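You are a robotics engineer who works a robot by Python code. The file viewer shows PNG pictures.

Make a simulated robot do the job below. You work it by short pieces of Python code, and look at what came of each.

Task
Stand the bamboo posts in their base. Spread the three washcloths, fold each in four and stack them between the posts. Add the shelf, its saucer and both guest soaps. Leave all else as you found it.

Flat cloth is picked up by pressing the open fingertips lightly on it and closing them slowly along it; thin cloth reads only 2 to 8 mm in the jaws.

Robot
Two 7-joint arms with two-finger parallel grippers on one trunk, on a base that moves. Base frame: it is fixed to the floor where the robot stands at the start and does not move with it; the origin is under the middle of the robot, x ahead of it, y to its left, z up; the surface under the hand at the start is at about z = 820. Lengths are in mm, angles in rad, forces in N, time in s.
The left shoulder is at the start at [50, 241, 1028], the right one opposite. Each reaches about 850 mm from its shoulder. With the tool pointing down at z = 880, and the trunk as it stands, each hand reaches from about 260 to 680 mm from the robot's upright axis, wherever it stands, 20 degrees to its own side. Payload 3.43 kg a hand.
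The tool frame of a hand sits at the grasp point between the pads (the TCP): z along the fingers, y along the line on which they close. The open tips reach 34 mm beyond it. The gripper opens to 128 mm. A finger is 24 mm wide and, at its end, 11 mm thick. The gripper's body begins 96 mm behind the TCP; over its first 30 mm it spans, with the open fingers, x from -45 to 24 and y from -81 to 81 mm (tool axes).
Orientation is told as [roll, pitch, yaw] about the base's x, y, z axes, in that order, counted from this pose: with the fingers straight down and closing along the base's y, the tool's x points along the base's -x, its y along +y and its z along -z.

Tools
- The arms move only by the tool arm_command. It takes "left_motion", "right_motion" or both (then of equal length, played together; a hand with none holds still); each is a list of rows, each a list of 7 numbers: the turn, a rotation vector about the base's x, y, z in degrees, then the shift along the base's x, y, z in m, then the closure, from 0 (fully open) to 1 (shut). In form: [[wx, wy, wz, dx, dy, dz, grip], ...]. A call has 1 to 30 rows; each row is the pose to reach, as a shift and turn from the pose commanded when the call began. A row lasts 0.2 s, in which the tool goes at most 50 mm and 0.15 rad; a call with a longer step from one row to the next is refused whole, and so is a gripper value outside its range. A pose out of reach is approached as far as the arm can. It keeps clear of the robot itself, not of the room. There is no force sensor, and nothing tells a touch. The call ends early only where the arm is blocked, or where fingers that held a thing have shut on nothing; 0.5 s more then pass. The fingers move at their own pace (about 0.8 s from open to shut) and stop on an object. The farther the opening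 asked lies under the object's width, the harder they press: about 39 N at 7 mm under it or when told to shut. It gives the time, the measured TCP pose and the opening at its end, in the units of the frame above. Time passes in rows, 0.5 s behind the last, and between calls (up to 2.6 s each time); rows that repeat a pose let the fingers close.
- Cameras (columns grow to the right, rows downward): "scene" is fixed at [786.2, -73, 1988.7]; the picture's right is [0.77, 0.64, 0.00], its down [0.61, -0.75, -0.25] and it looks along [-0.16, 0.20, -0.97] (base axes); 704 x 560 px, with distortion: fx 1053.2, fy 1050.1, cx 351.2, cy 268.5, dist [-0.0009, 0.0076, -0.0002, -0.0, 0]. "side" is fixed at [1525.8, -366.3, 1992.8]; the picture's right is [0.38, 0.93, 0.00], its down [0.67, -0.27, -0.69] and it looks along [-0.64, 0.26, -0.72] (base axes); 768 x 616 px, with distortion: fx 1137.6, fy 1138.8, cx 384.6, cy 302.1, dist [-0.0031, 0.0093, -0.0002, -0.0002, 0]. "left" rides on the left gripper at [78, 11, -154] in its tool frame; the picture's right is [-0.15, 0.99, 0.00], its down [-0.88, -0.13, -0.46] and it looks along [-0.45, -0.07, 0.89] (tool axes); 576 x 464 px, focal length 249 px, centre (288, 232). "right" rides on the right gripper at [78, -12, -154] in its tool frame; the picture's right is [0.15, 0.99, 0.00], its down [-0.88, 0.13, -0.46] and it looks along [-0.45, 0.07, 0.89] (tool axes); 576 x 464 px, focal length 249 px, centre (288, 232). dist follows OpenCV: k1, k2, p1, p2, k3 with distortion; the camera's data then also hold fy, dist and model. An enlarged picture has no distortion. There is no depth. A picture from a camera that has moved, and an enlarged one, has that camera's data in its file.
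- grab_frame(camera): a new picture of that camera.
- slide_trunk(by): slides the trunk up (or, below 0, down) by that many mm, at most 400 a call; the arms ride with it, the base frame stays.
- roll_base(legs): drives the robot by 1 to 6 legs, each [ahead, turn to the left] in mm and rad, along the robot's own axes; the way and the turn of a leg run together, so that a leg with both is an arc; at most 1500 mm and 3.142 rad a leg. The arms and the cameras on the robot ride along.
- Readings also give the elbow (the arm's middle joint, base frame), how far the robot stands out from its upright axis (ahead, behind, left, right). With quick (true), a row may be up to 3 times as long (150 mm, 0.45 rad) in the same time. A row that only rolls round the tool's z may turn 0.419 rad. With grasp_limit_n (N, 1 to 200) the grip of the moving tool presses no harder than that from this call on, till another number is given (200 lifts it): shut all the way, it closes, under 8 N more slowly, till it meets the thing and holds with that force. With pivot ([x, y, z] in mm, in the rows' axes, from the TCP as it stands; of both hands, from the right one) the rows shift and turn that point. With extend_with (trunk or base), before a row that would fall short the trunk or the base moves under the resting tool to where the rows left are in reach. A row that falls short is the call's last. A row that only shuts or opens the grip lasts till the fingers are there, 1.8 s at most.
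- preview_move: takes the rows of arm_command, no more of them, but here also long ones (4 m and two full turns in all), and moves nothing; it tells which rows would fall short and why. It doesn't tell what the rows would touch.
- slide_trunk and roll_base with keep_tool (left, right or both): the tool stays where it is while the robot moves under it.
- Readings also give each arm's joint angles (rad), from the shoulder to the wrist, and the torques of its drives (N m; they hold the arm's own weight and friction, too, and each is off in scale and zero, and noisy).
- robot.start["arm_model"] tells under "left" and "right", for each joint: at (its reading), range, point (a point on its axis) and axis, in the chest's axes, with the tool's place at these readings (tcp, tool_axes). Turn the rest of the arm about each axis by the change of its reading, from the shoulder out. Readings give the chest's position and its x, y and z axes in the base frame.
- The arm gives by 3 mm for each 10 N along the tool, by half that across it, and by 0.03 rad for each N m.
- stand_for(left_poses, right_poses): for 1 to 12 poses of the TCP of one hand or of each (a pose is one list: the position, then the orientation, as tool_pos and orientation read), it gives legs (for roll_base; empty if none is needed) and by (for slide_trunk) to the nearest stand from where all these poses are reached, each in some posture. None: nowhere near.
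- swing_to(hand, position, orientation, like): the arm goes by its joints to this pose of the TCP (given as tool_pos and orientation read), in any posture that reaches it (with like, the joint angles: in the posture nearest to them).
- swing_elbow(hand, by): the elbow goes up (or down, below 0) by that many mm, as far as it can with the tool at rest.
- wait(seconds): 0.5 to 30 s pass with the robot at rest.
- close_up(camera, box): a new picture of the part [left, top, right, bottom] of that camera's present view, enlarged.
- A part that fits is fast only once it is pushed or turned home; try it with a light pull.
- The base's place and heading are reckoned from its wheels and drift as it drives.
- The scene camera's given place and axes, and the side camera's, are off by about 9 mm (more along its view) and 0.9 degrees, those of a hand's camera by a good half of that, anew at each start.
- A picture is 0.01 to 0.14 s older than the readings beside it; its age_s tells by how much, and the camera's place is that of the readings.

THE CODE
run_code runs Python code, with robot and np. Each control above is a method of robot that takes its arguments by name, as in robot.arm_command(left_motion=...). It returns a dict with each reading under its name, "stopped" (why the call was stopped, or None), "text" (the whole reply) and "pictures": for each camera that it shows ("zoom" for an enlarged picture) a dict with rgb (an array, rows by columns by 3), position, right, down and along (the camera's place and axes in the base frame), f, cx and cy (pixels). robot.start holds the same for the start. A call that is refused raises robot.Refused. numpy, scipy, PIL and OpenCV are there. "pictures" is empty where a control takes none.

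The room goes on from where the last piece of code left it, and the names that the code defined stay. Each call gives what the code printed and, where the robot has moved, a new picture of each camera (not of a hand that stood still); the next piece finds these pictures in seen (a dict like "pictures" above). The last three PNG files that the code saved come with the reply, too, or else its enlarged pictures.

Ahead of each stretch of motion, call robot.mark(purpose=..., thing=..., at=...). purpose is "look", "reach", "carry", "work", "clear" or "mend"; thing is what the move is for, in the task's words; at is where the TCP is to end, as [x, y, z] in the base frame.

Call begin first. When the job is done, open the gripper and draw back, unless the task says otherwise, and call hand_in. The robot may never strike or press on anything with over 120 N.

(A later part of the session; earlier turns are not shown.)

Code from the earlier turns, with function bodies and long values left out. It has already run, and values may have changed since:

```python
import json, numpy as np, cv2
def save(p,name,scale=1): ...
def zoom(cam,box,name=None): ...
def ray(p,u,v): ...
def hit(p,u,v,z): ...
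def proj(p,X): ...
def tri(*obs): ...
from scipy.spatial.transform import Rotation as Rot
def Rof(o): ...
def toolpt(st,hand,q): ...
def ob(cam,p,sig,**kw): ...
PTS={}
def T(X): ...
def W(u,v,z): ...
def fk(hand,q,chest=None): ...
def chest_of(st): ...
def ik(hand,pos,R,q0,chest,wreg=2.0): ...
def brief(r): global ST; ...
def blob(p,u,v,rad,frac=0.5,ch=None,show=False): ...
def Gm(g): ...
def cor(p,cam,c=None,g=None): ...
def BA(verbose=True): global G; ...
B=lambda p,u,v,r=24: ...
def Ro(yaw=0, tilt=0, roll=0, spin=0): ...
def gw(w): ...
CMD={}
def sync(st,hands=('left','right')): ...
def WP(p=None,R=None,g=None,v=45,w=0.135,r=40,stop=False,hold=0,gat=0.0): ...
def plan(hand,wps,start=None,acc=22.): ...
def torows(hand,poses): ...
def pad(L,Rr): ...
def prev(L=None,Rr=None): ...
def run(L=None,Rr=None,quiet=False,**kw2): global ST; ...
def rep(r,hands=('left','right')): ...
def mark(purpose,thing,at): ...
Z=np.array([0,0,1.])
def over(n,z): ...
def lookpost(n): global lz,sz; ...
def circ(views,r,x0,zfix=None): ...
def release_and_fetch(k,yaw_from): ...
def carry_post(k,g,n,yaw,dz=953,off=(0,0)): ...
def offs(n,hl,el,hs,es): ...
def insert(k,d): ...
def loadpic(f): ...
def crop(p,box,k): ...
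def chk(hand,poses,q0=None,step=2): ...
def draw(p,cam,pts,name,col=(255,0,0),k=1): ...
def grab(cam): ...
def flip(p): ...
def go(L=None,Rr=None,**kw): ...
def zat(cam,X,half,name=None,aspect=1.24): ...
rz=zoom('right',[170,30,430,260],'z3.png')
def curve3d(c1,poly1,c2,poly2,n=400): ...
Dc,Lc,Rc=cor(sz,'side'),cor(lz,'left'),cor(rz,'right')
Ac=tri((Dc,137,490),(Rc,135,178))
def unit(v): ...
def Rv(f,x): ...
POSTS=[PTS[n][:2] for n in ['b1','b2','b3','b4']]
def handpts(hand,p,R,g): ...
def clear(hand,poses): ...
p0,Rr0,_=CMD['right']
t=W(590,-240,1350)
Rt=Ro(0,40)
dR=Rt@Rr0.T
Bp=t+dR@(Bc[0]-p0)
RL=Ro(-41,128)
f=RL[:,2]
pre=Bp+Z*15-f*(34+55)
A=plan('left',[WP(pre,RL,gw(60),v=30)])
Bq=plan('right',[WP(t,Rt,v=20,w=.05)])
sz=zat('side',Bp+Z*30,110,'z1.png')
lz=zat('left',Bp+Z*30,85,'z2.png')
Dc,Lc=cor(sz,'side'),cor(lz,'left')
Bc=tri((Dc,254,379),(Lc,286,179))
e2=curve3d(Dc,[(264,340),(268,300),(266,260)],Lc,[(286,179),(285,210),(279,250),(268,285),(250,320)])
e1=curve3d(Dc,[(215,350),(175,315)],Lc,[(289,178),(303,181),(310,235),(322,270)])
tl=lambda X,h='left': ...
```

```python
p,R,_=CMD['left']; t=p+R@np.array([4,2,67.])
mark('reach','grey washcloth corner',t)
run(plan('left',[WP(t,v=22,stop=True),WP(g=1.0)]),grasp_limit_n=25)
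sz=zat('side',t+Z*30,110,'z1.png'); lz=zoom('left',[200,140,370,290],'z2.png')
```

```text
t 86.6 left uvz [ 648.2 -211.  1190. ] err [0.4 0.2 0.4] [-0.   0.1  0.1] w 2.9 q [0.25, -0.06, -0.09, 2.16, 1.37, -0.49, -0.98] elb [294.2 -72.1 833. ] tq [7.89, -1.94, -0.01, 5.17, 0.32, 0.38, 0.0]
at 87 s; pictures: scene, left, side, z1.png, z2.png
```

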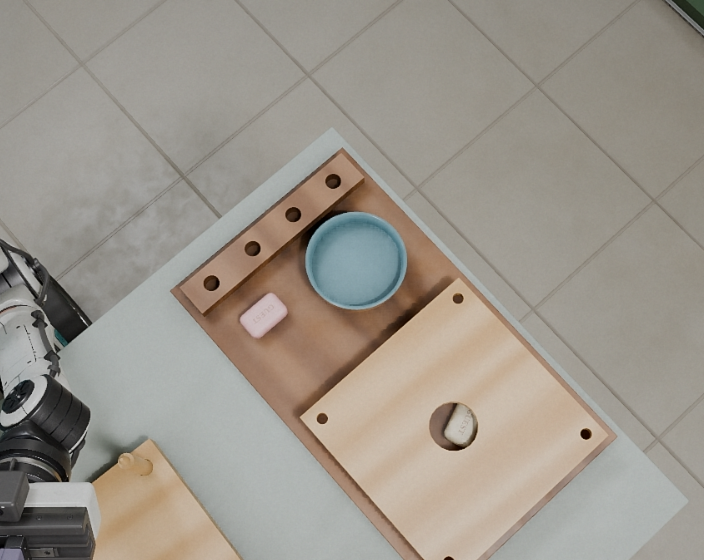

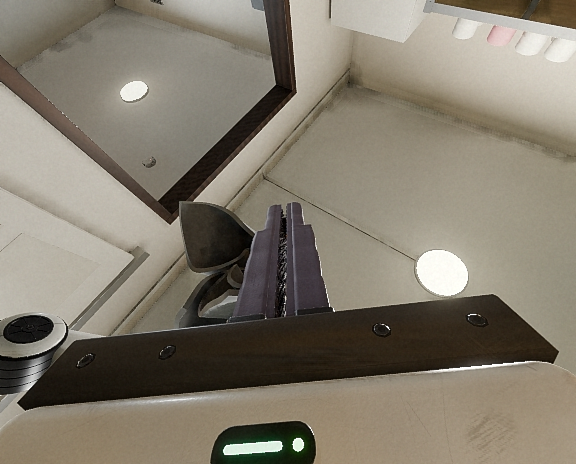

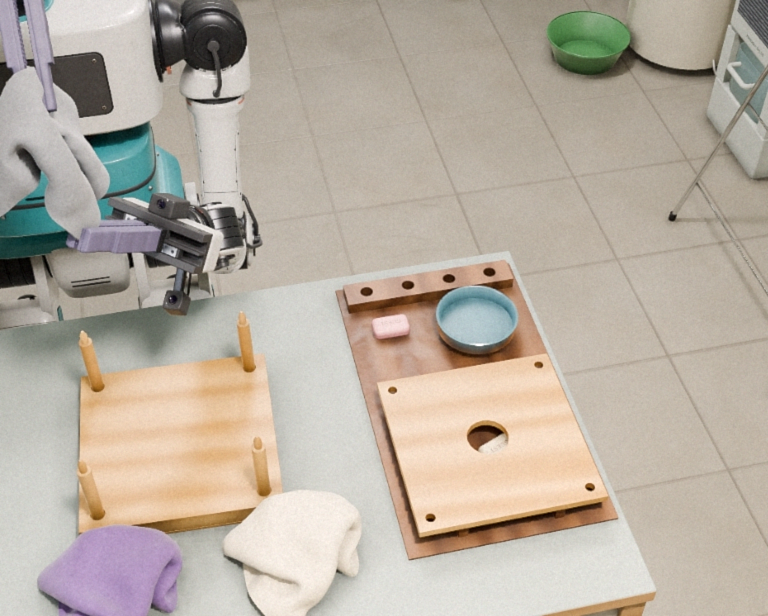

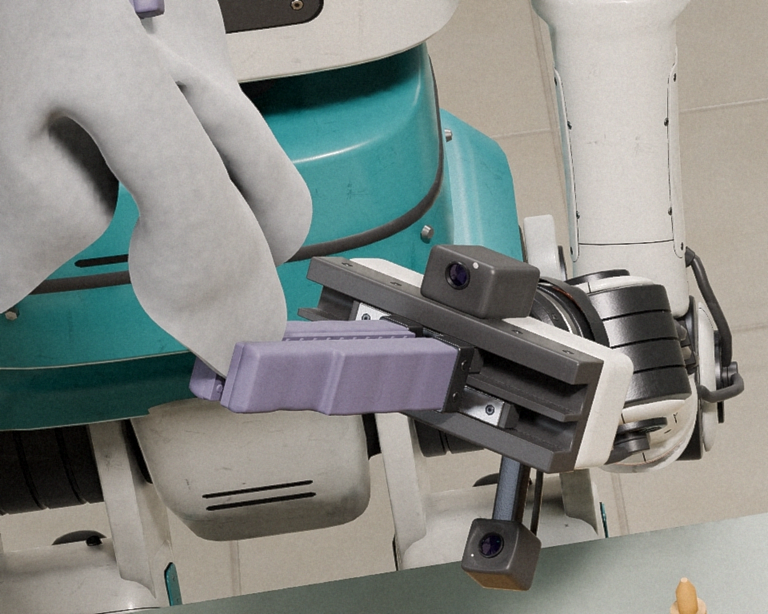

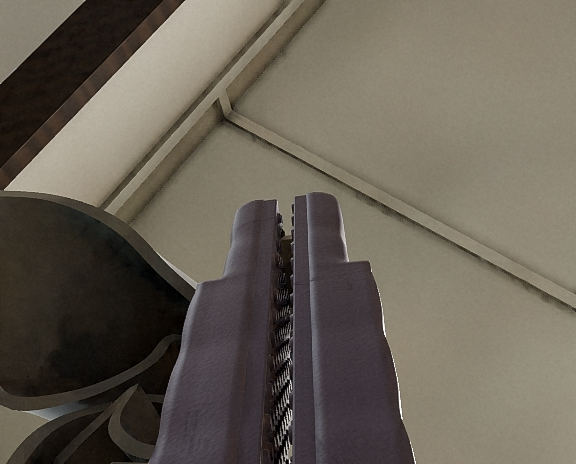

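```python
def stretch(P,n):
    # resample a pose list to n rows
    P=list(P); m=len(P); out=[]
    for j in range(1,n+1):
        s=j*(m-1)/n; i=min(int(s),m-2); f=s-i
        a,b=P[i],P[i+1]
        out.append((a[0]+(b[0]-a[0])*f,Rot.from_rotvec(Rot.from_matrix(b[1]@a[1].T).as_rotvec()*f).as_matrix()@a[1],b[2] if f>0 else a[2]))
    return out
def both(A,Bq,sa=None,sb=None):
    n=max(len(A),len(Bq)); return stretch([sa or CMD['left']]+A,n),stretch([sb or CMD['right']]+Bq,n)
def tipof(P,d=24): return P[0]+P[1][:,2]*d
RLh=Ro(-20,60,spin=90)
A=plan('left',[WP(W(665,-190,1295),RLh)]); Bq=plan('right',[WP(W(580,-315,1295),Ro(10,42))])
A,Bq=both(A,Bq)
print([round(np.linalg.norm(tipof(a)-tipof(b))) for a,b in zip(A,Bq)])
e=Bq[-1]; 
B2=plan('right',[WP(g=gw(60),hold=2),WP(e[0]-e[1][:,2]*55+W(0,-25,0),Ro(20,55,spin=25),r=40),WP(W(570,-420,1220),Ro(45,75,spin=100),r=40),WP(W(605,-400,1120),Ro(62,85,spin=180))],start=e)
A2=plan('left',[WP(hold=4),WP(W(680,-185,1360),v=15)],start=A[-1])
q=chk('left',A+A2);chk('right',Bq+B2);clear('right',B2);print(len(A),len(B2))
pv=prev(A+A2,Bq+B2)
```

```text
[137, 132, 127, 122, 118, 114, 113, 112, 114, 117, 121, 127, 132, 137, 142, 145]
left ik worst 0.0 q [1.81, 0.32, -0.56, 1.57, 0.95, -1.9, -1.02] elbow [ 485.2   31.4 1215.4]
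right ik worst 0.0 q [1.43, 1.29, -1.37, 2.19, -0.69, 0.26, -0.88] elbow [ 289.8 -826.5 1117.1]
right post clearance 170 lowest body z 1081
16 27
43 rows: every row is in reach
at 87 s; pictures: scene, side
```

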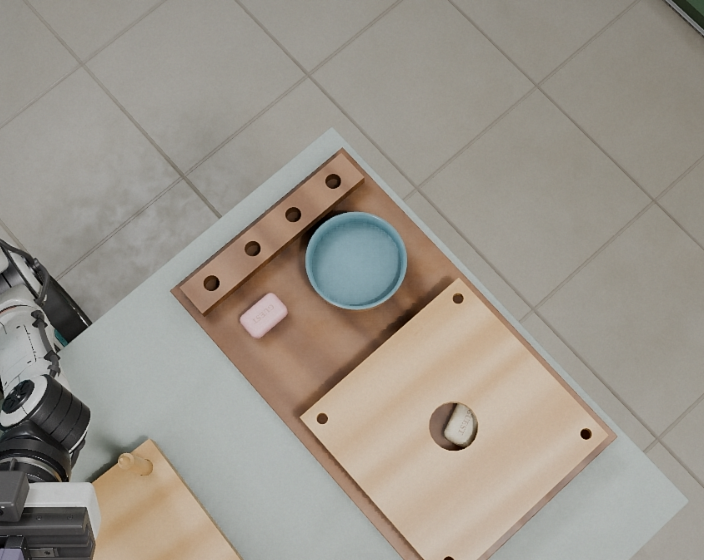

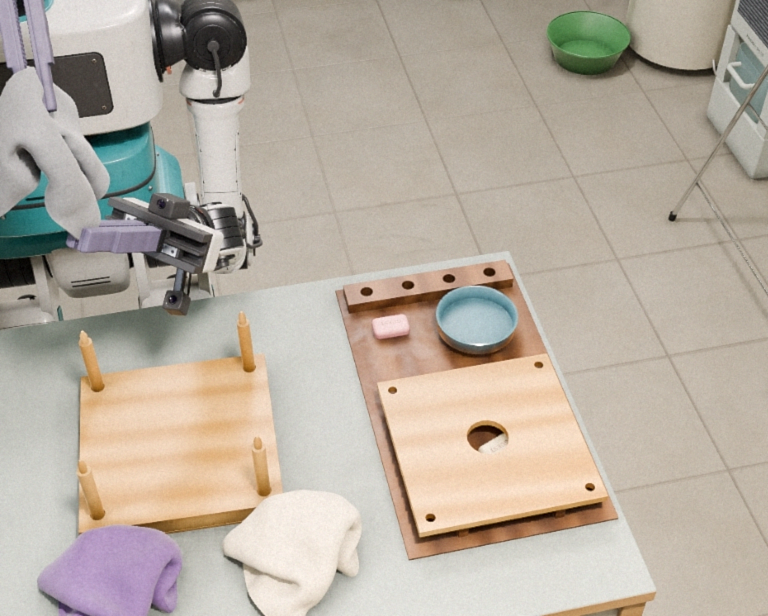

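```python
RLh=Ro(-20,65,spin=90)
A=plan('left',[WP(W(668,-195,1335),RLh)]); Bq=plan('right',[WP(W(585,-315,1315),Ro(10,44))])
A,Bq=both(A,Bq); e=Bq[-1]
B2=plan('right',[WP(g=gw(60),hold=2),WP(e[0]-e[1][:,2]*55+W(0,-25,0),Ro(20,55,spin=25),r=40),WP(W(570,-420,1230),Ro(45,75,spin=100),r=40),WP(W(605,-400,1130),Ro(62,85,spin=180))],start=e)
A2=plan('left',[WP(hold=2),WP(W(680,-185,1365),v=15)],start=A[-1])
mark('work','grey washcloth',A2[-1][0])
assert 'every row' in prev(A+A2,Bq+B2)['text']
run(A,Bq); run(A2,B2)
X=CMD['left'][0]-Z*190
sz=zat('side',X,210,'z1.png'); rz=grab('right'); save(rz,'z2.png',1.5)
```

```text
43 rows: every row is in reach
t 90.3 left uvz [ 667.6 -195.1 1334.6] err [-0.4 -0.1 -0.4] [-0.1  0.3 -0. ] w 2.8 q [1.75, 0.42, -0.65, 1.78, 0.98, -1.8, -0.87] elb [ 480.5   60.3 1196. ] tq [11.72, 0.43, 4.5, -1.41, -1.37, 0.59, -0.08]
t 90.3 right uvz [ 585.1 -315.  1315.2] err [0.1 0.  0.2] [ 0.2 -0.   0.3] w 8.6 q [2.5, 0.33, -1.48, 1.54, -1.36, 1.59, -2.05] elb [ 365.8 -616.6 1370. ] tq [8.94, 2.58, 3.96, -3.7, -0.33, 0.15, -0.17]
t 96.8 left uvz [ 679.7 -184.8 1364.9] err [-0.3  0.2 -0.1] [ 0.1 -0.1  0. ] w 2.8 q [1.82, 0.4, -0.64, 1.66, 0.99, -1.78, -0.96] elb [ 477.2   55.6 1215. ] tq [11.35, -0.6, 3.86, -0.25, -0.71, 0.75, -0.03]
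t 96.8 right uvz [ 605.  -400.3 1130.6] err [ 0.  -0.3  0.6] [ 0.1  0.2 -0.3] w 59.8 q [1.51, 1.29, -1.42, 2.19, -0.71, 0.26, -0.82] elb [ 290.2 -826.3 1125. ] tq [9.51, 1.88, 6.21, 0.11, 0.15, -0.7, 0.04]
at 98 s; pictures: scene, right, left, side, z1.png, z2.png
```

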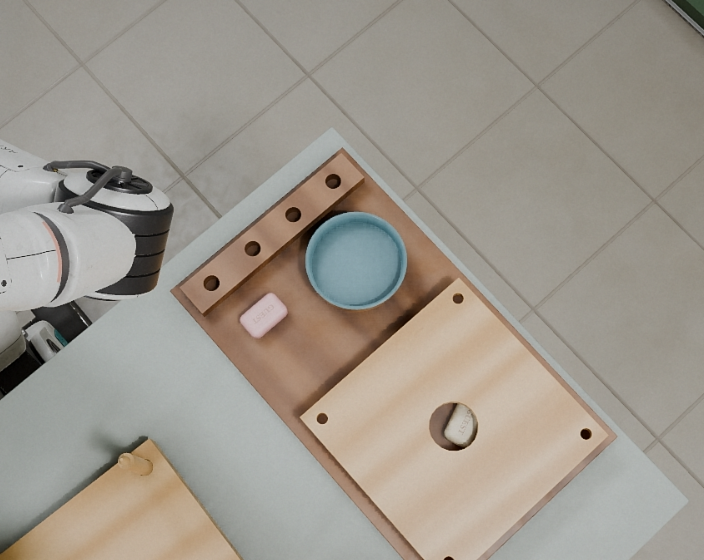

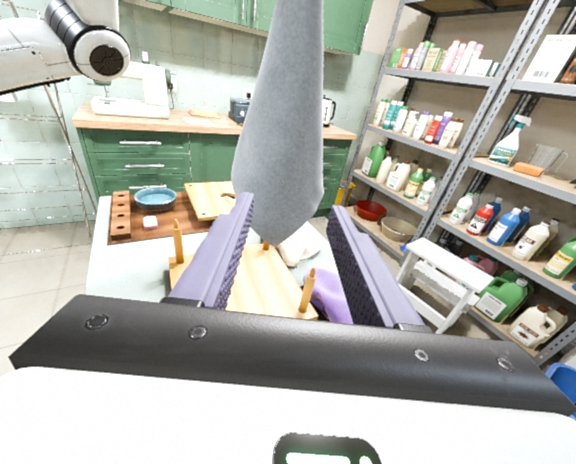

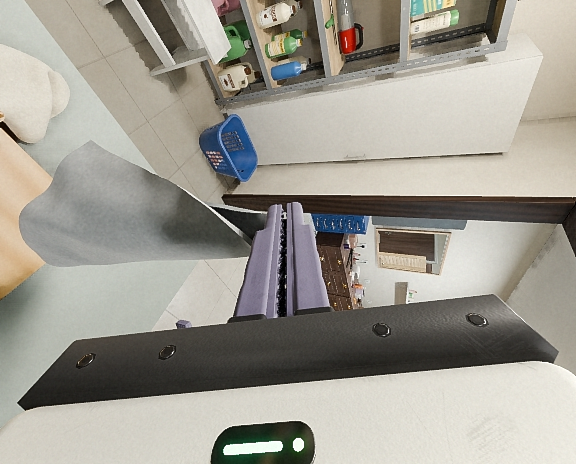

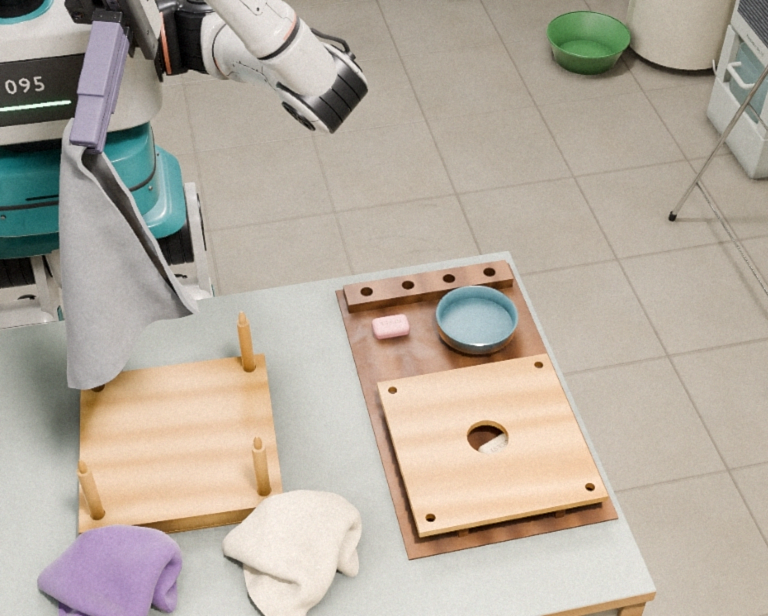

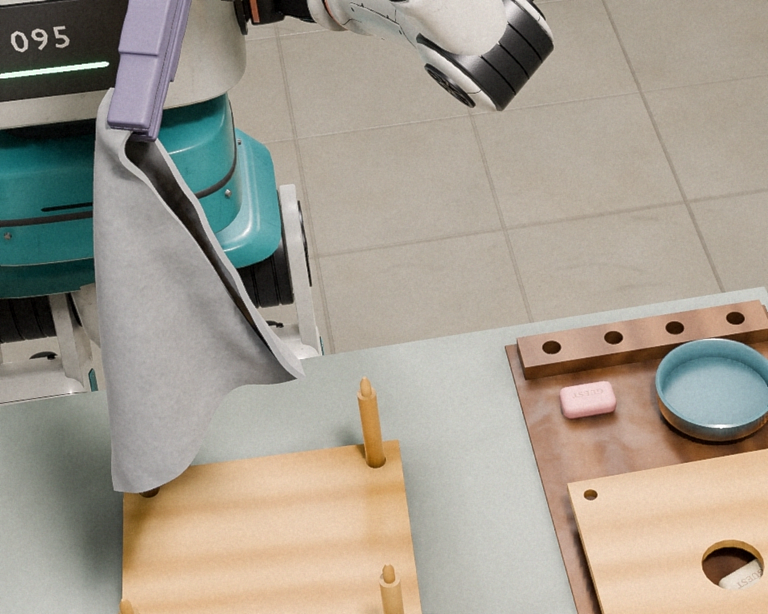

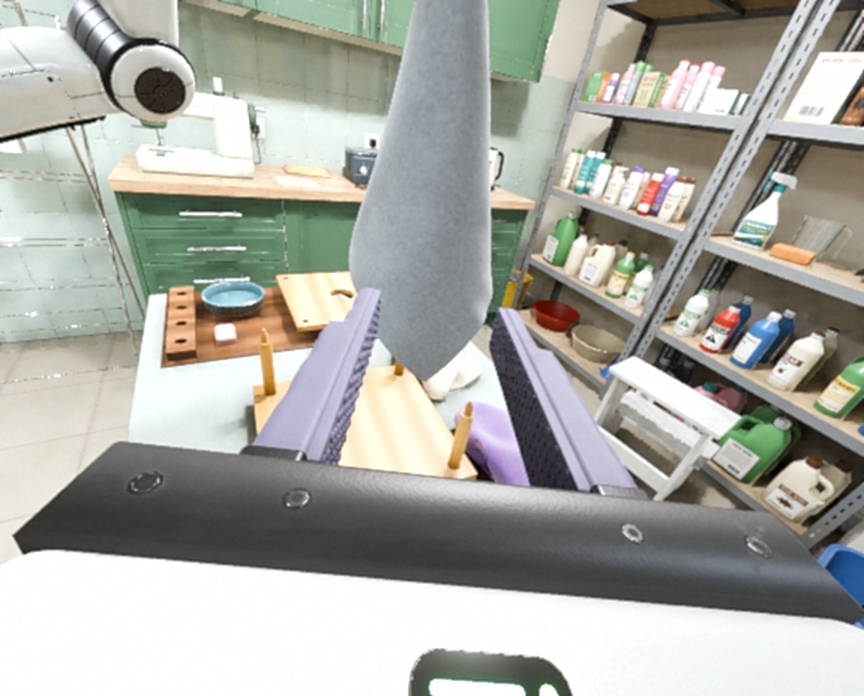

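```python
sz=zoom('side',[95,220,235,345],'z1.png')
lz=zoom('left',[0,100,290,300],'z2.png')
rz=zoom('right',[190,100,390,270],'z3.png')
```

```text
at 103 s; pictures: z1.png, z2.png, z3.png
```

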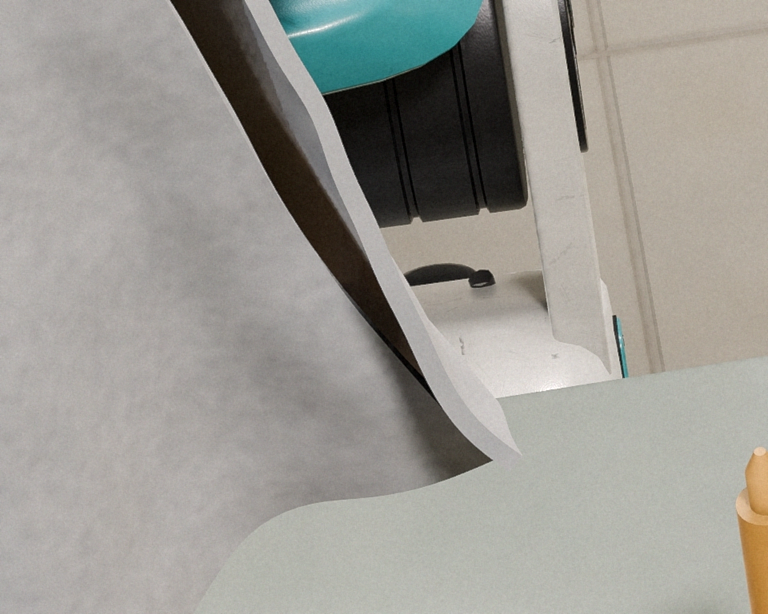

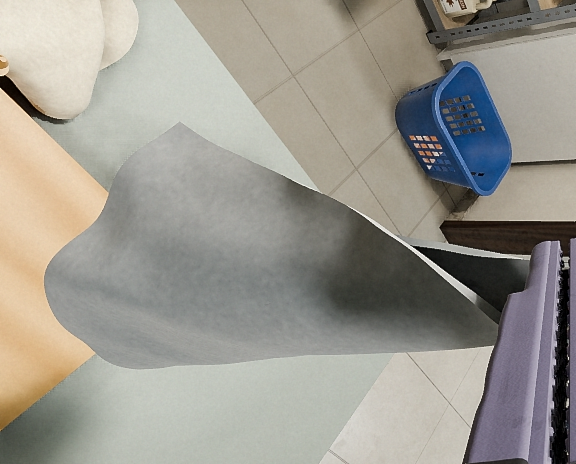

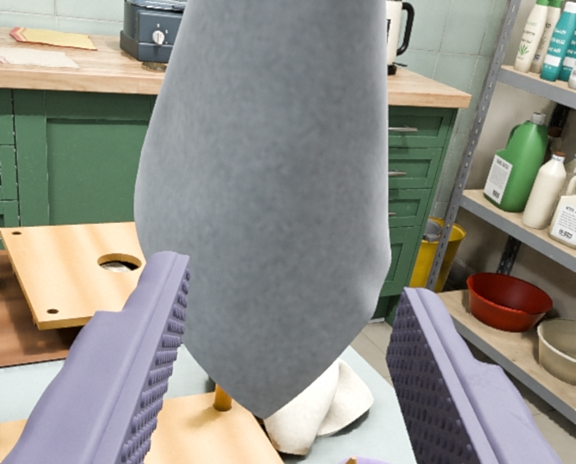

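```python
Dc,Lc,Rc=cor(sz,'side'),cor(lz,'left'),cor(rz,'right')
Cc=tri((Dc,520,456),(Lc,181,122)); print('C',T(Cc[0]),Cc[1])
Dd=tri((cor(seen['side'],'side'),69,386),(Rc,263,419)); print('D',T(Dd[0]),Dd[1])
Bk=CMD['left'][0]+CMD['left'][1]@np.array([10,0,8.]); print('B',T(Bk),np.linalg.norm(Cc[0]-Bk),np.linalg.norm(Dd[0]-Bk))
for P_,R_ in [(W(570,-150,1325),Ro(15,12)),(W(600,-150,1325),Ro(25,22)),(W(560,-130,1315),Ro(10,5))]:
    A=plan('left',[WP(P_,R_)]); chk('left',A); prev(A)
```

```text
C [ 727.5 -124.9 1138.9] [1.6, 1.6]
D [ 677.  -276.3 1001.8] [0.2, 0.2]
B [ 690.2 -178.1 1361.6] 231.97471015623978 373.18979697863296
left ik worst 0.0 q [2.66, 0.29, -1.92, 1.05, 2.29, -1.99, 1.01] elbow [ 345.7   17.7 1393. ]
19 rows: every row is in reach
left ik worst 0.0 q [2.58, 0.28, -1.76, 1.08, 2.01, -1.99, 1.21] elbow [ 365.3   13.5 1382.2]
19 rows: every row is in reach
left ik worst 0.0 q [2.72, 0.3, -2.12, 1.04, 2.48, -1.99, 0.83] elbow [ 332.9   23.  1398.3]
19 rows: every row is in reach
at 106 s; pictures: scene, side
```

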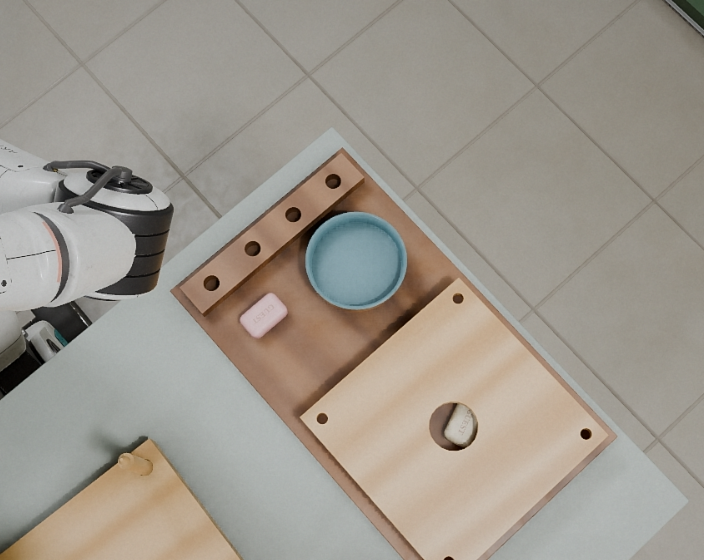

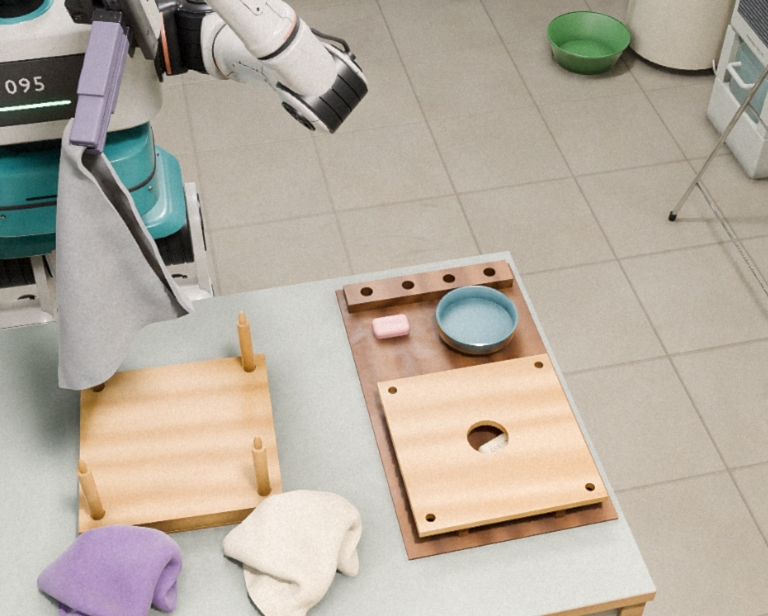

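```python
def smooth(hand,p,R=None,n=None,g=None,start=None):
    p0,R_0,g0=CMD[hand] if start is None else start
    R=R_0 if R is None else R; p=np.asarray(p,float); rv=Rot.from_matrix(R@R_0.T).as_rotvec()
    nmin=int(np.ceil(1.5*max(np.linalg.norm(p-p0)/47,np.linalg.norm(rv)/.142))); n=max(n or 0,nmin,1)
    out=[]
    for j in range(1,n+1):
        t=j/n; s=t*t*(3-2*t)
        out.append((p0+(p-p0)*s,Rot.from_rotvec(rv*s).as_matrix()@R_0,g0 if g is None else g))
    return out
t=W(600,-160,1335); A=smooth('left',t,Ro(25,20))
mark('work','grey washcloth',t)
go(A)
X=t-Z*190
sz=zat('side',X,210,'z1.png'); rz=grab('right'); save(rz,'z2.png',1.5)
```

```text
25 rows: every row is in reach
t 111.0 left uvz [ 599.7 -160.  1334.7] err [-0.3  0.  -0.3] [-0.  -0.2 -0.1] w 2.8 q [2.6, 0.22, -1.81, 0.98, 2.07, -2.0, 1.17] elb [ 362.5   -5.4 1388. ] tq [9.74, 1.31, 2.92, -3.01, -0.45, 0.12, 0.07]
at 113 s; pictures: scene, left, side, z1.png, z2.png
```

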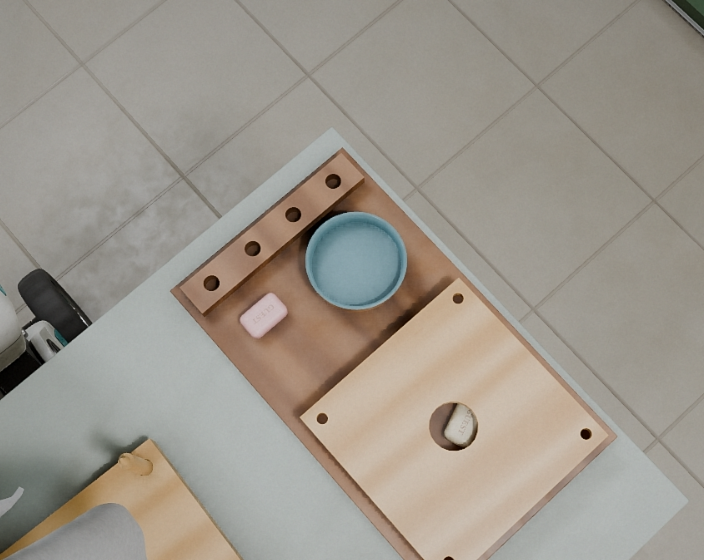

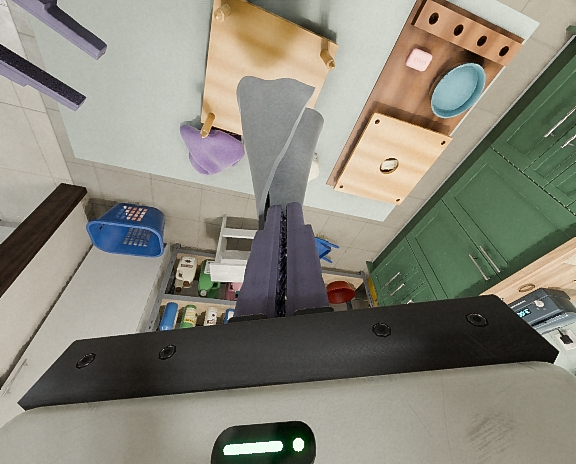

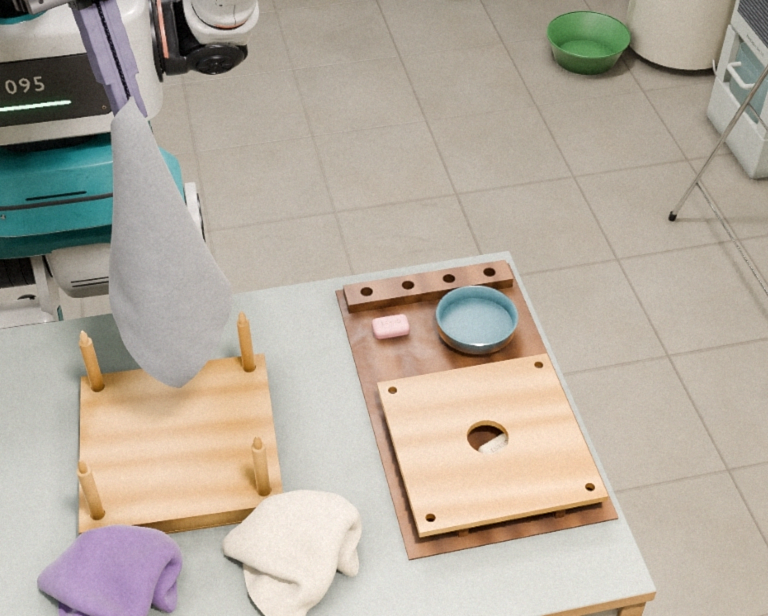

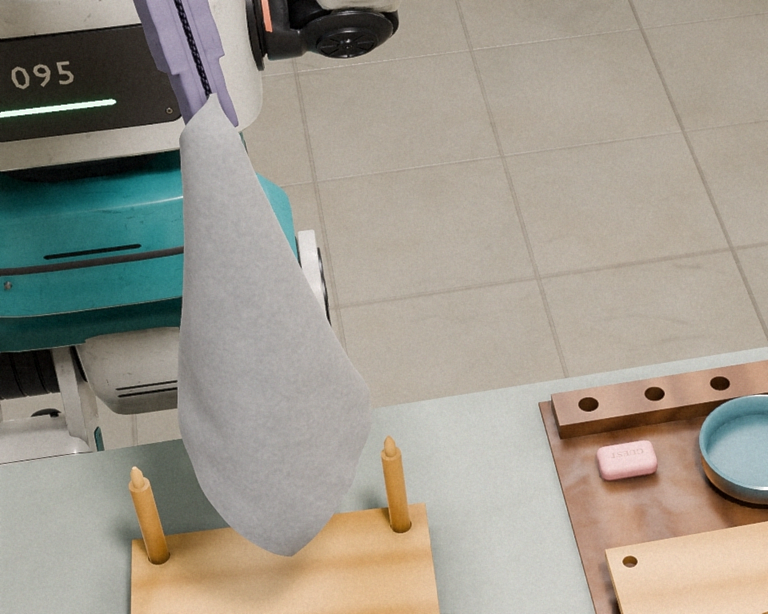

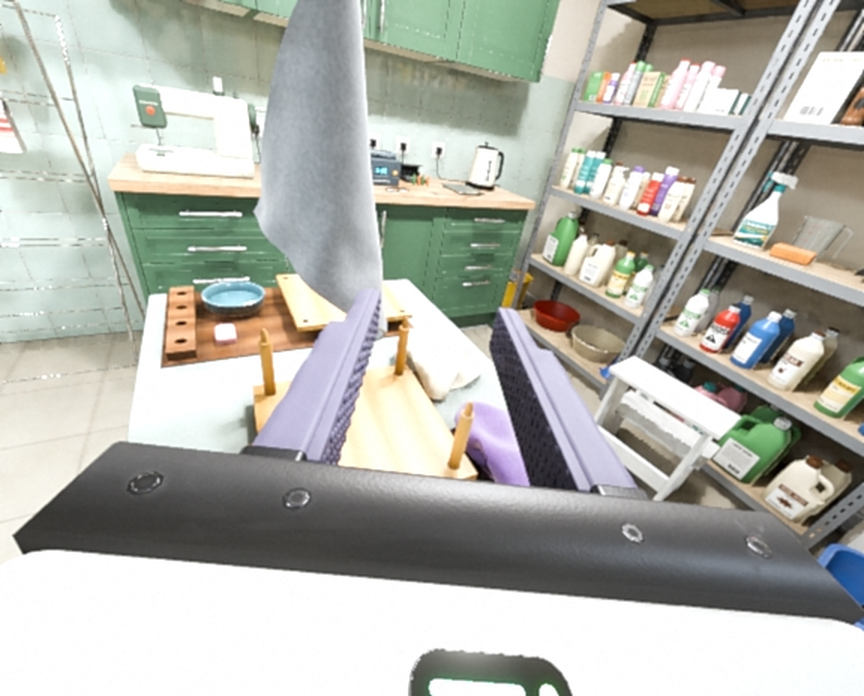

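```python
lz=zoom('left',[210,50,360,220],'z1.png'); rz=zoom('right',[140,70,300,230],'z2.png'); cz=zoom('scene',[0,440,170,560],'z3.png')
```

```text
at 115 s; pictures: z1.png, z2.png, z3.png
```

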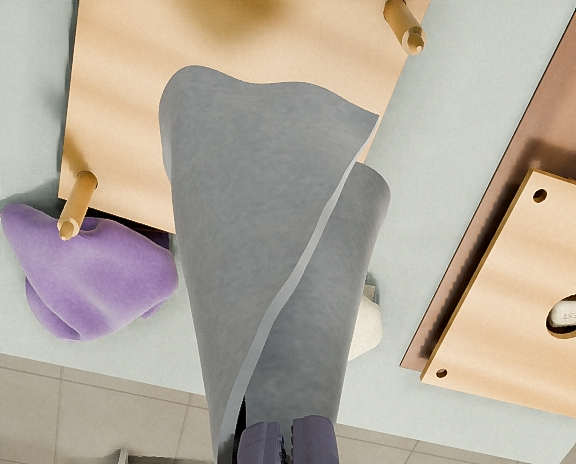

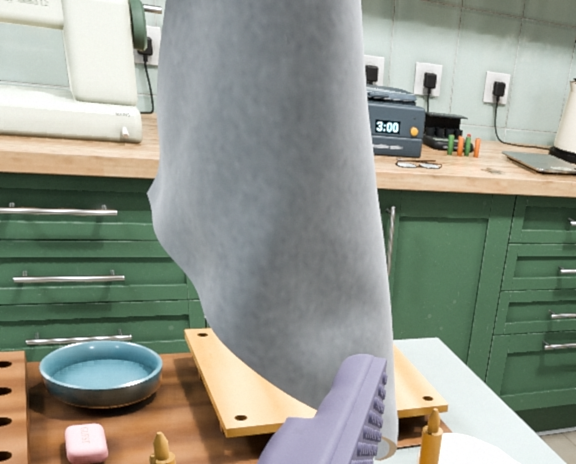

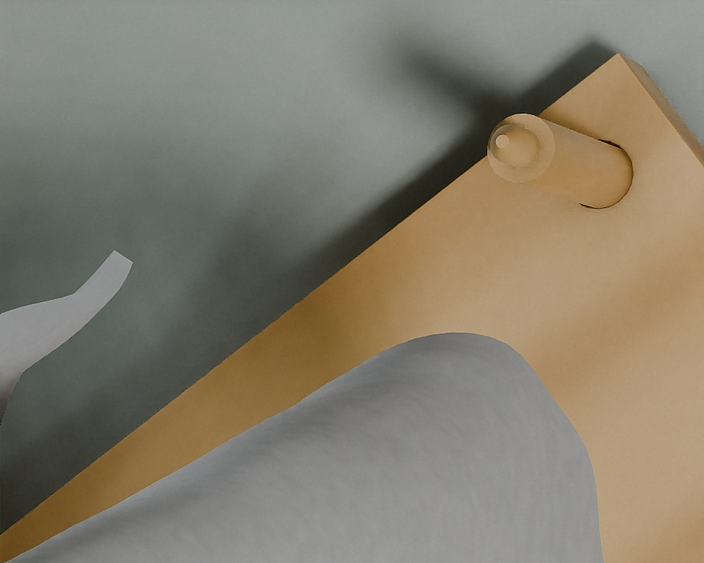

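```python
Sc,Lc,Rc=cor(cz,'scene'),cor(lz,'left'),cor(rz,'right')
Cc=tri((Sc,122,256),(Lc,378,116),(Rc,148,192)); print('C',T(Cc[0]),Cc[1])
e1=curve3d(Sc,[(95,292),(55,330),(10,355)],Lc,[(378,116),(362,152),(335,198),(300,268),(272,310),(245,375)])
e2=curve3d(Rc,[(153,220),(165,248),(185,272)],Lc,[(378,116),(350,103),(325,89),(300,82),(270,82),(240,82),(215,71),(190,66)])
x=tri((Sc,470,333),(Lc,380,175)); print('A bulge',T(x[0]),x[1])
```

```text
C [ 563.1 -120.9 1120.1] [1.1, 0.5, 1.0]
   (95, 292) [ 569.7 -125.7 1134. ] [0.0, 0.0]
   (55, 330) [ 574.7 -131.5 1152. ] [0.1, 0.1]
   (10, 355) [ 576.8 -136.8 1167.9] [0.1, 0.1]
   (153, 220) [ 560.8 -146.8 1114.6] [0.0, 0.0]
   (165, 248) [ 566.  -136.4 1098.2] [0.0, 0.0]
   (185, 272) [ 569.8 -171.3 1098.3] [0.0, 0.0]
A bulge [ 608.1  -90.7 1050. ] [1.3, 1.3]
at 115 s; pictures: none, as the robot has not moved
```

```python
t=W(625,-60,1335); 
A=smooth('left',t,Ro(0,18,spin=-138),n=24)
Bq=smooth('right',W(530,-250,1160),Ro(45,75,spin=180),n=len(A))
chk('left',A);chk('right',Bq)
mark('reach','grey washcloth second corner',Bq[-1][0])
go(A,Bq)
lz=zoom('left',[170,30,400,230],'z1.png'); rz=zoom('right',[160,20,420,260],'z2.png'); cz=zoom('scene',[0,360,250,560],'z3.png')
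```

```text
left ik worst 0.0 q [2.71, 0.4, -2.15, 0.97, 2.29, -1.85, 2.87] elbow [ 332.2   53.2 1388.6]
right ik worst 0.3 q [1.72, 0.6, -1.27, 2.48, -2.41, 1.18, 1.31] elbow [ 449.5 -696.9 1173.4]
24 rows: every row is in reach
t 120.1 left uvz [ 624.8  -59.9 1334.9] err [-0.2  0.1 -0.1] [ 0.1 -0.1 -0.1] w 2.8 q [2.68, 0.42, -2.08, 0.98, 2.23, -1.87, 2.89] elb [ 337.2   57.4 1384. ] tq [9.4, -2.33, 3.12, -3.12, -0.26, 0.22, 0.02]
t 120.1 right uvz [ 529.5 -249.9 1159.9] err [-0.5  0.1 -0.1] [ 0.2 -0.1 -0.2] w 59.8 q [2.8, 0.41, -2.24, 2.48, 0.3, -0.63, -0.73] elb [ 296.  -642.1 1398. ] tq [6.9, 1.82, 2.57, -5.03, -0.51, -0.71, -0.02]
at 122 s; pictures: scene, right, left, side, z1.png, z2.png, z3.png
```

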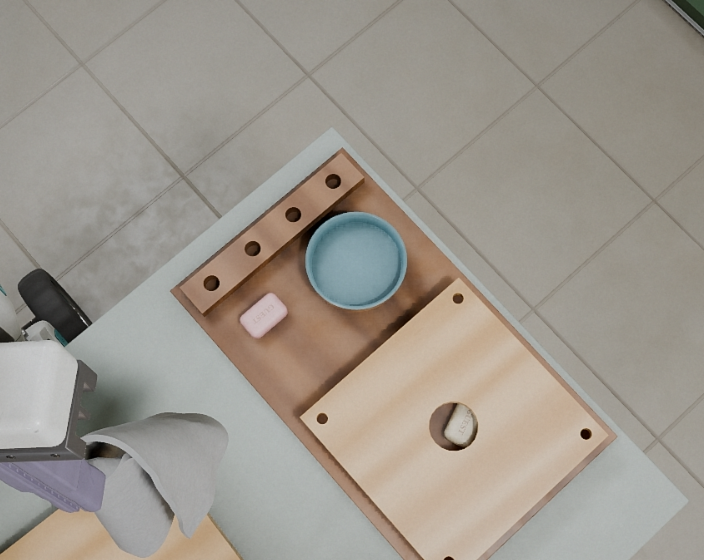

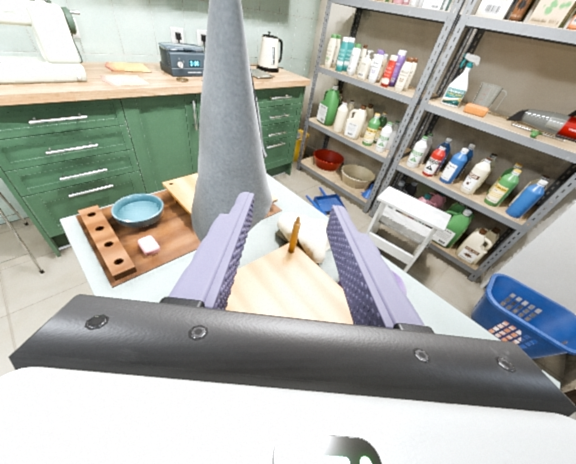

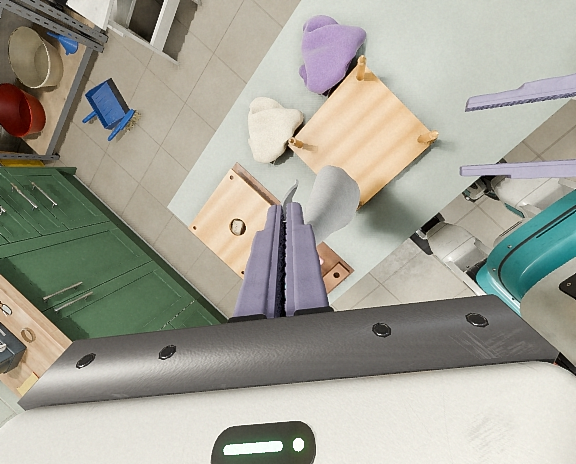

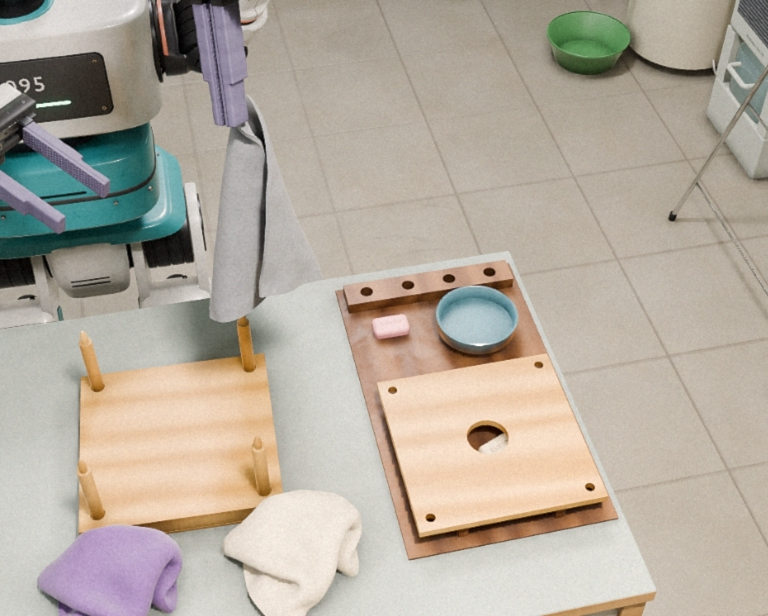

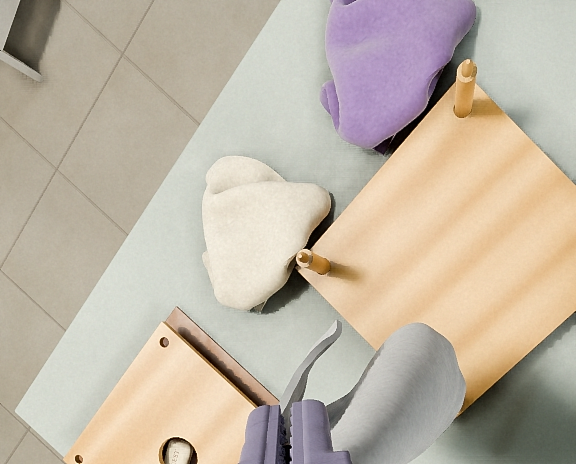

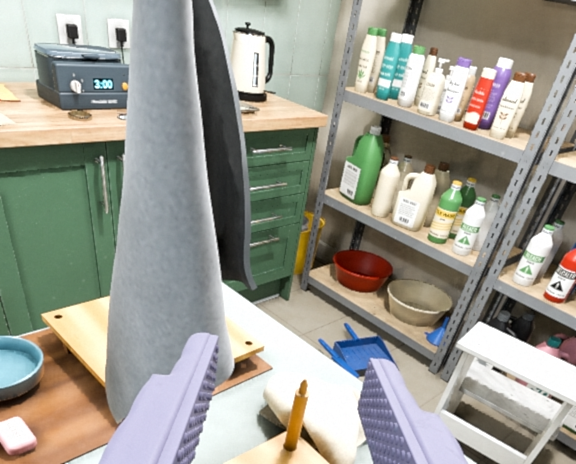

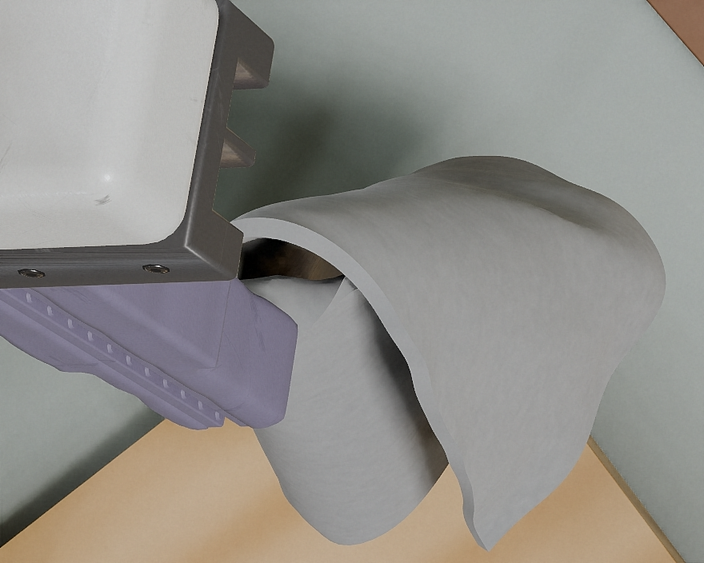

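```python
Sc,Lc,Rc=cor(cz,'scene'),cor(lz,'left'),cor(rz,'right')
Cc=tri((Sc,486,547),(Lc,339,322),(Rc,251,288)); print('C',T(Cc[0]),Cc[1])
e1=curve3d(Rc,[(247,250),(246,200),(243,150),(233,90)],Sc,[(486,547),(470,522),(466,495),(452,458),(430,415),(412,375),(390,325),(355,280),(310,240)])
e2=curve3d(Lc,[(339,333),(322,352),(308,370),(302,398)],Sc,[(486,547),(520,520),(555,490),(585,450),(597,405),(615,365),(650,320),(665,275)])
x=tri((Sc,345,543),(Lc,425,330)); print('A bulge',T(x[0]),x[1])
```

```text
C [ 674.8  -71.5 1080.7] [1.6, 1.1, 2.7]
   (247, 250) [ 668.3  -65.7 1112. ] [0.1, 0.1]
   (246, 200) [ 668.9  -58.9 1146.9] [0.1, 0.1]
   (243, 150) [ 667.3  -52.9 1178.4] [0.1, 0.1]
   (233, 90) [ 661.   -45.9 1211.8] [0.0, 0.0]
   (339, 333) [ 673.6  -63.1 1053.9] [0.0, 0.0]
   (322, 352) [ 673.3  -45.  1059.3] [0.1, 0.1]
   (308, 370) [ 670.8  -30.9 1074.2] [0.1, 0.1]
   (302, 398) [ 660.4  -12.5 1075.1] [0.0, 0.0]
A bulge [ 633.5 -109.4 1019.6] [6.8, 6.8]
at 122 s; pictures: none, as the robot has not moved
```

```python
RR=Ro(85,80,spin=180); f=RR[:,2]
Cc0=W(673,-71,1081)
gC=Cc0+RR[:,0]*9-f*8+W(3,0,0)
pre=gC-f*65
Bq=plan('right',[WP(pre-f*30+W(-25,0,10),Ro(78,79,spin=180),gw(36),r=30,v=35),WP(pre,RR,v=25)])
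chk('right',Bq); clear('right',Bq)
mark('reach','grey washcloth second corner',gC)
go(None,Bq)
lz=zoom('left',[240,110,380,220],'z1.png'); rz=zoom('right',[200,80,380,260],'z2.png'); cz=zoom('scene',[80,440,230,560],'z3.png')
```

```text
right ik worst 0.0 q [1.66, 0.35, -1.65, 1.43, -0.25, 0.44, -1.27] elbow [ 485.5 -624.5 1151.8]
right post clearance 133 lowest body z 1072
8 rows: every row is in reach
t 124.8 right uvz [ 669.7 -141.3 1102.1] err [-0.1 -0.2 -0.4] [-0.   0.  -0.1] w 35.8 q [1.6, 0.35, -1.57, 1.43, -0.41, 0.46, -1.17] elb [ 485.8 -625.6 1138. ] tq [16.45, 1.26, 7.16, 0.07, 0.39, -0.51, 0.03]
at 126 s; pictures: scene, right, side, z1.png, z2.png, z3.png
```

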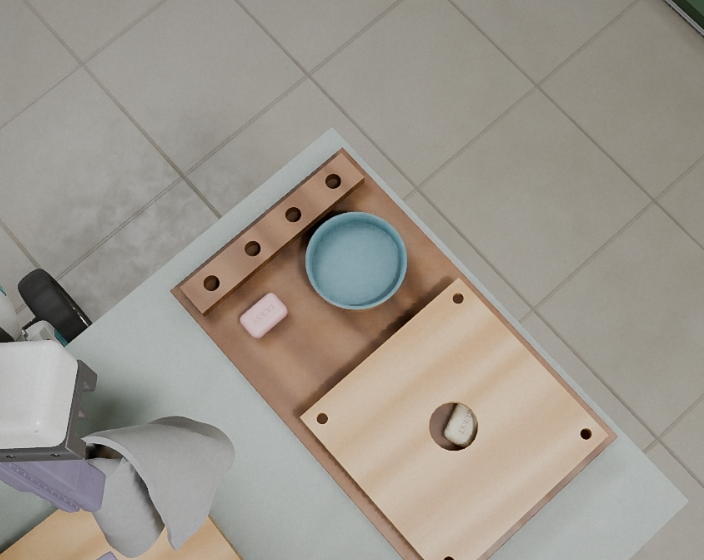

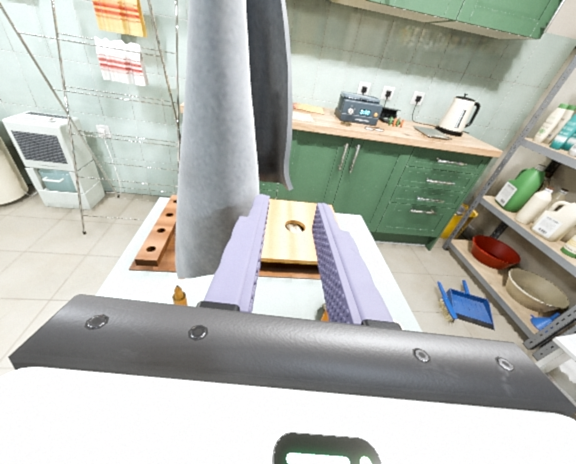

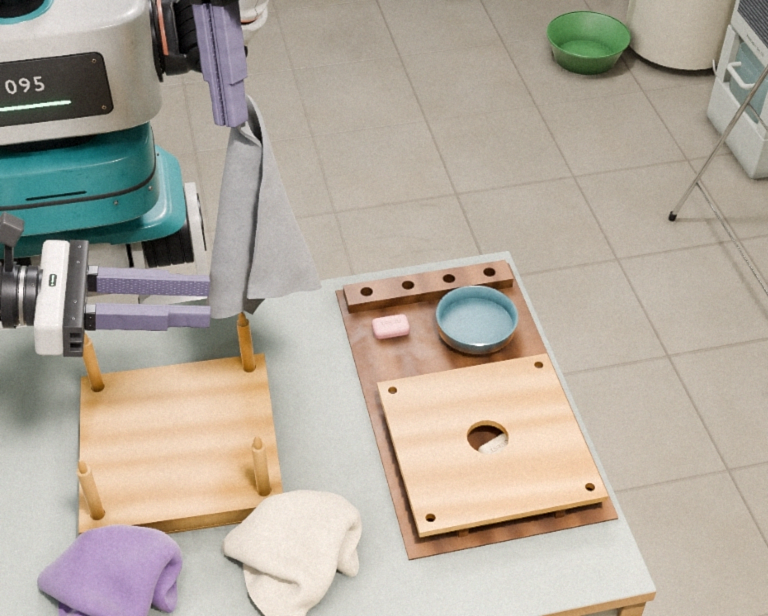

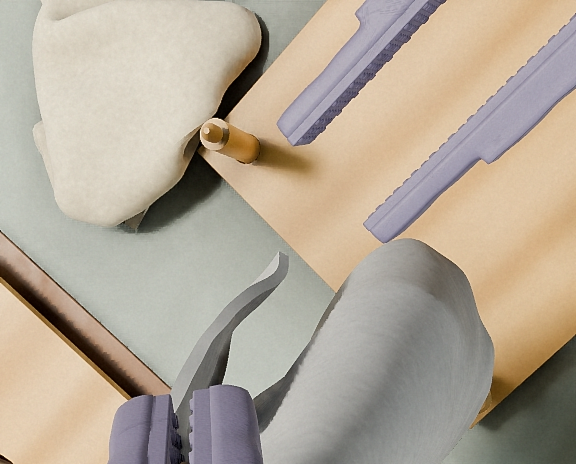

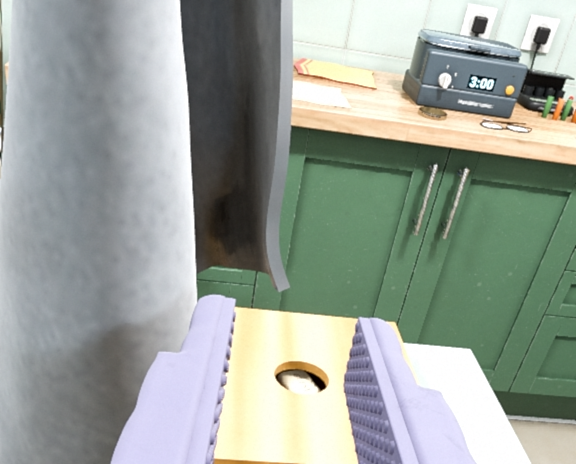

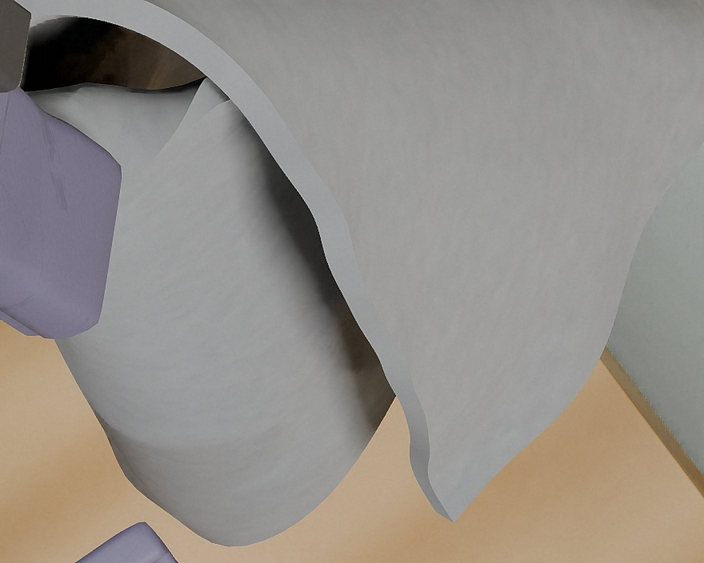

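```python
Sc,Lc,Rc=cor(cz,'scene'),cor(lz,'left'),cor(rz,'right')
Cc=tri((Sc,450,519),(Lc,284,254),(Rc,283,289)); print('C',T(Cc[0]),Cc[1],tl(Cc[0],'right'))
Cm=(Cc[0]+Cc0)/2
gC=Cm+RR[:,0]*9-f*6+W(-1,0,0); print(T(gC))
mark('reach','grey washcloth second corner',gC)
run(None,plan('right',[WP(gC,v=22,stop=True),WP(g=1.0)]),grasp_limit_n=25)
lz=zoom('left',[240,110,380,220],'z1.png'); rz=zoom('right',[200,100,380,280],'z2.png'); sz=zat('side',gC,70,'z3.png')
```

```text
C [ 673.2  -70.2 1092. ] [4.4, 4.7, 1.8] [ 1.9 -2.9 71.7]
[ 671.7  -74.9 1096.4]
t 129.4 right uvz [ 671.4  -74.6 1096.6] err [-0.3  0.4  0.2] [-0.   0.  -0.2] w 2.4 q [1.6, 0.15, -1.58, 1.28, -0.43, 0.41, -1.14] elb [ 498.4 -565.9 1137. ] tq [16.32, 1.17, 7.69, 0.01, 0.44, -0.36, -0.08]
at 132 s; pictures: scene, right, side, z1.png, z2.png, z3.png
```

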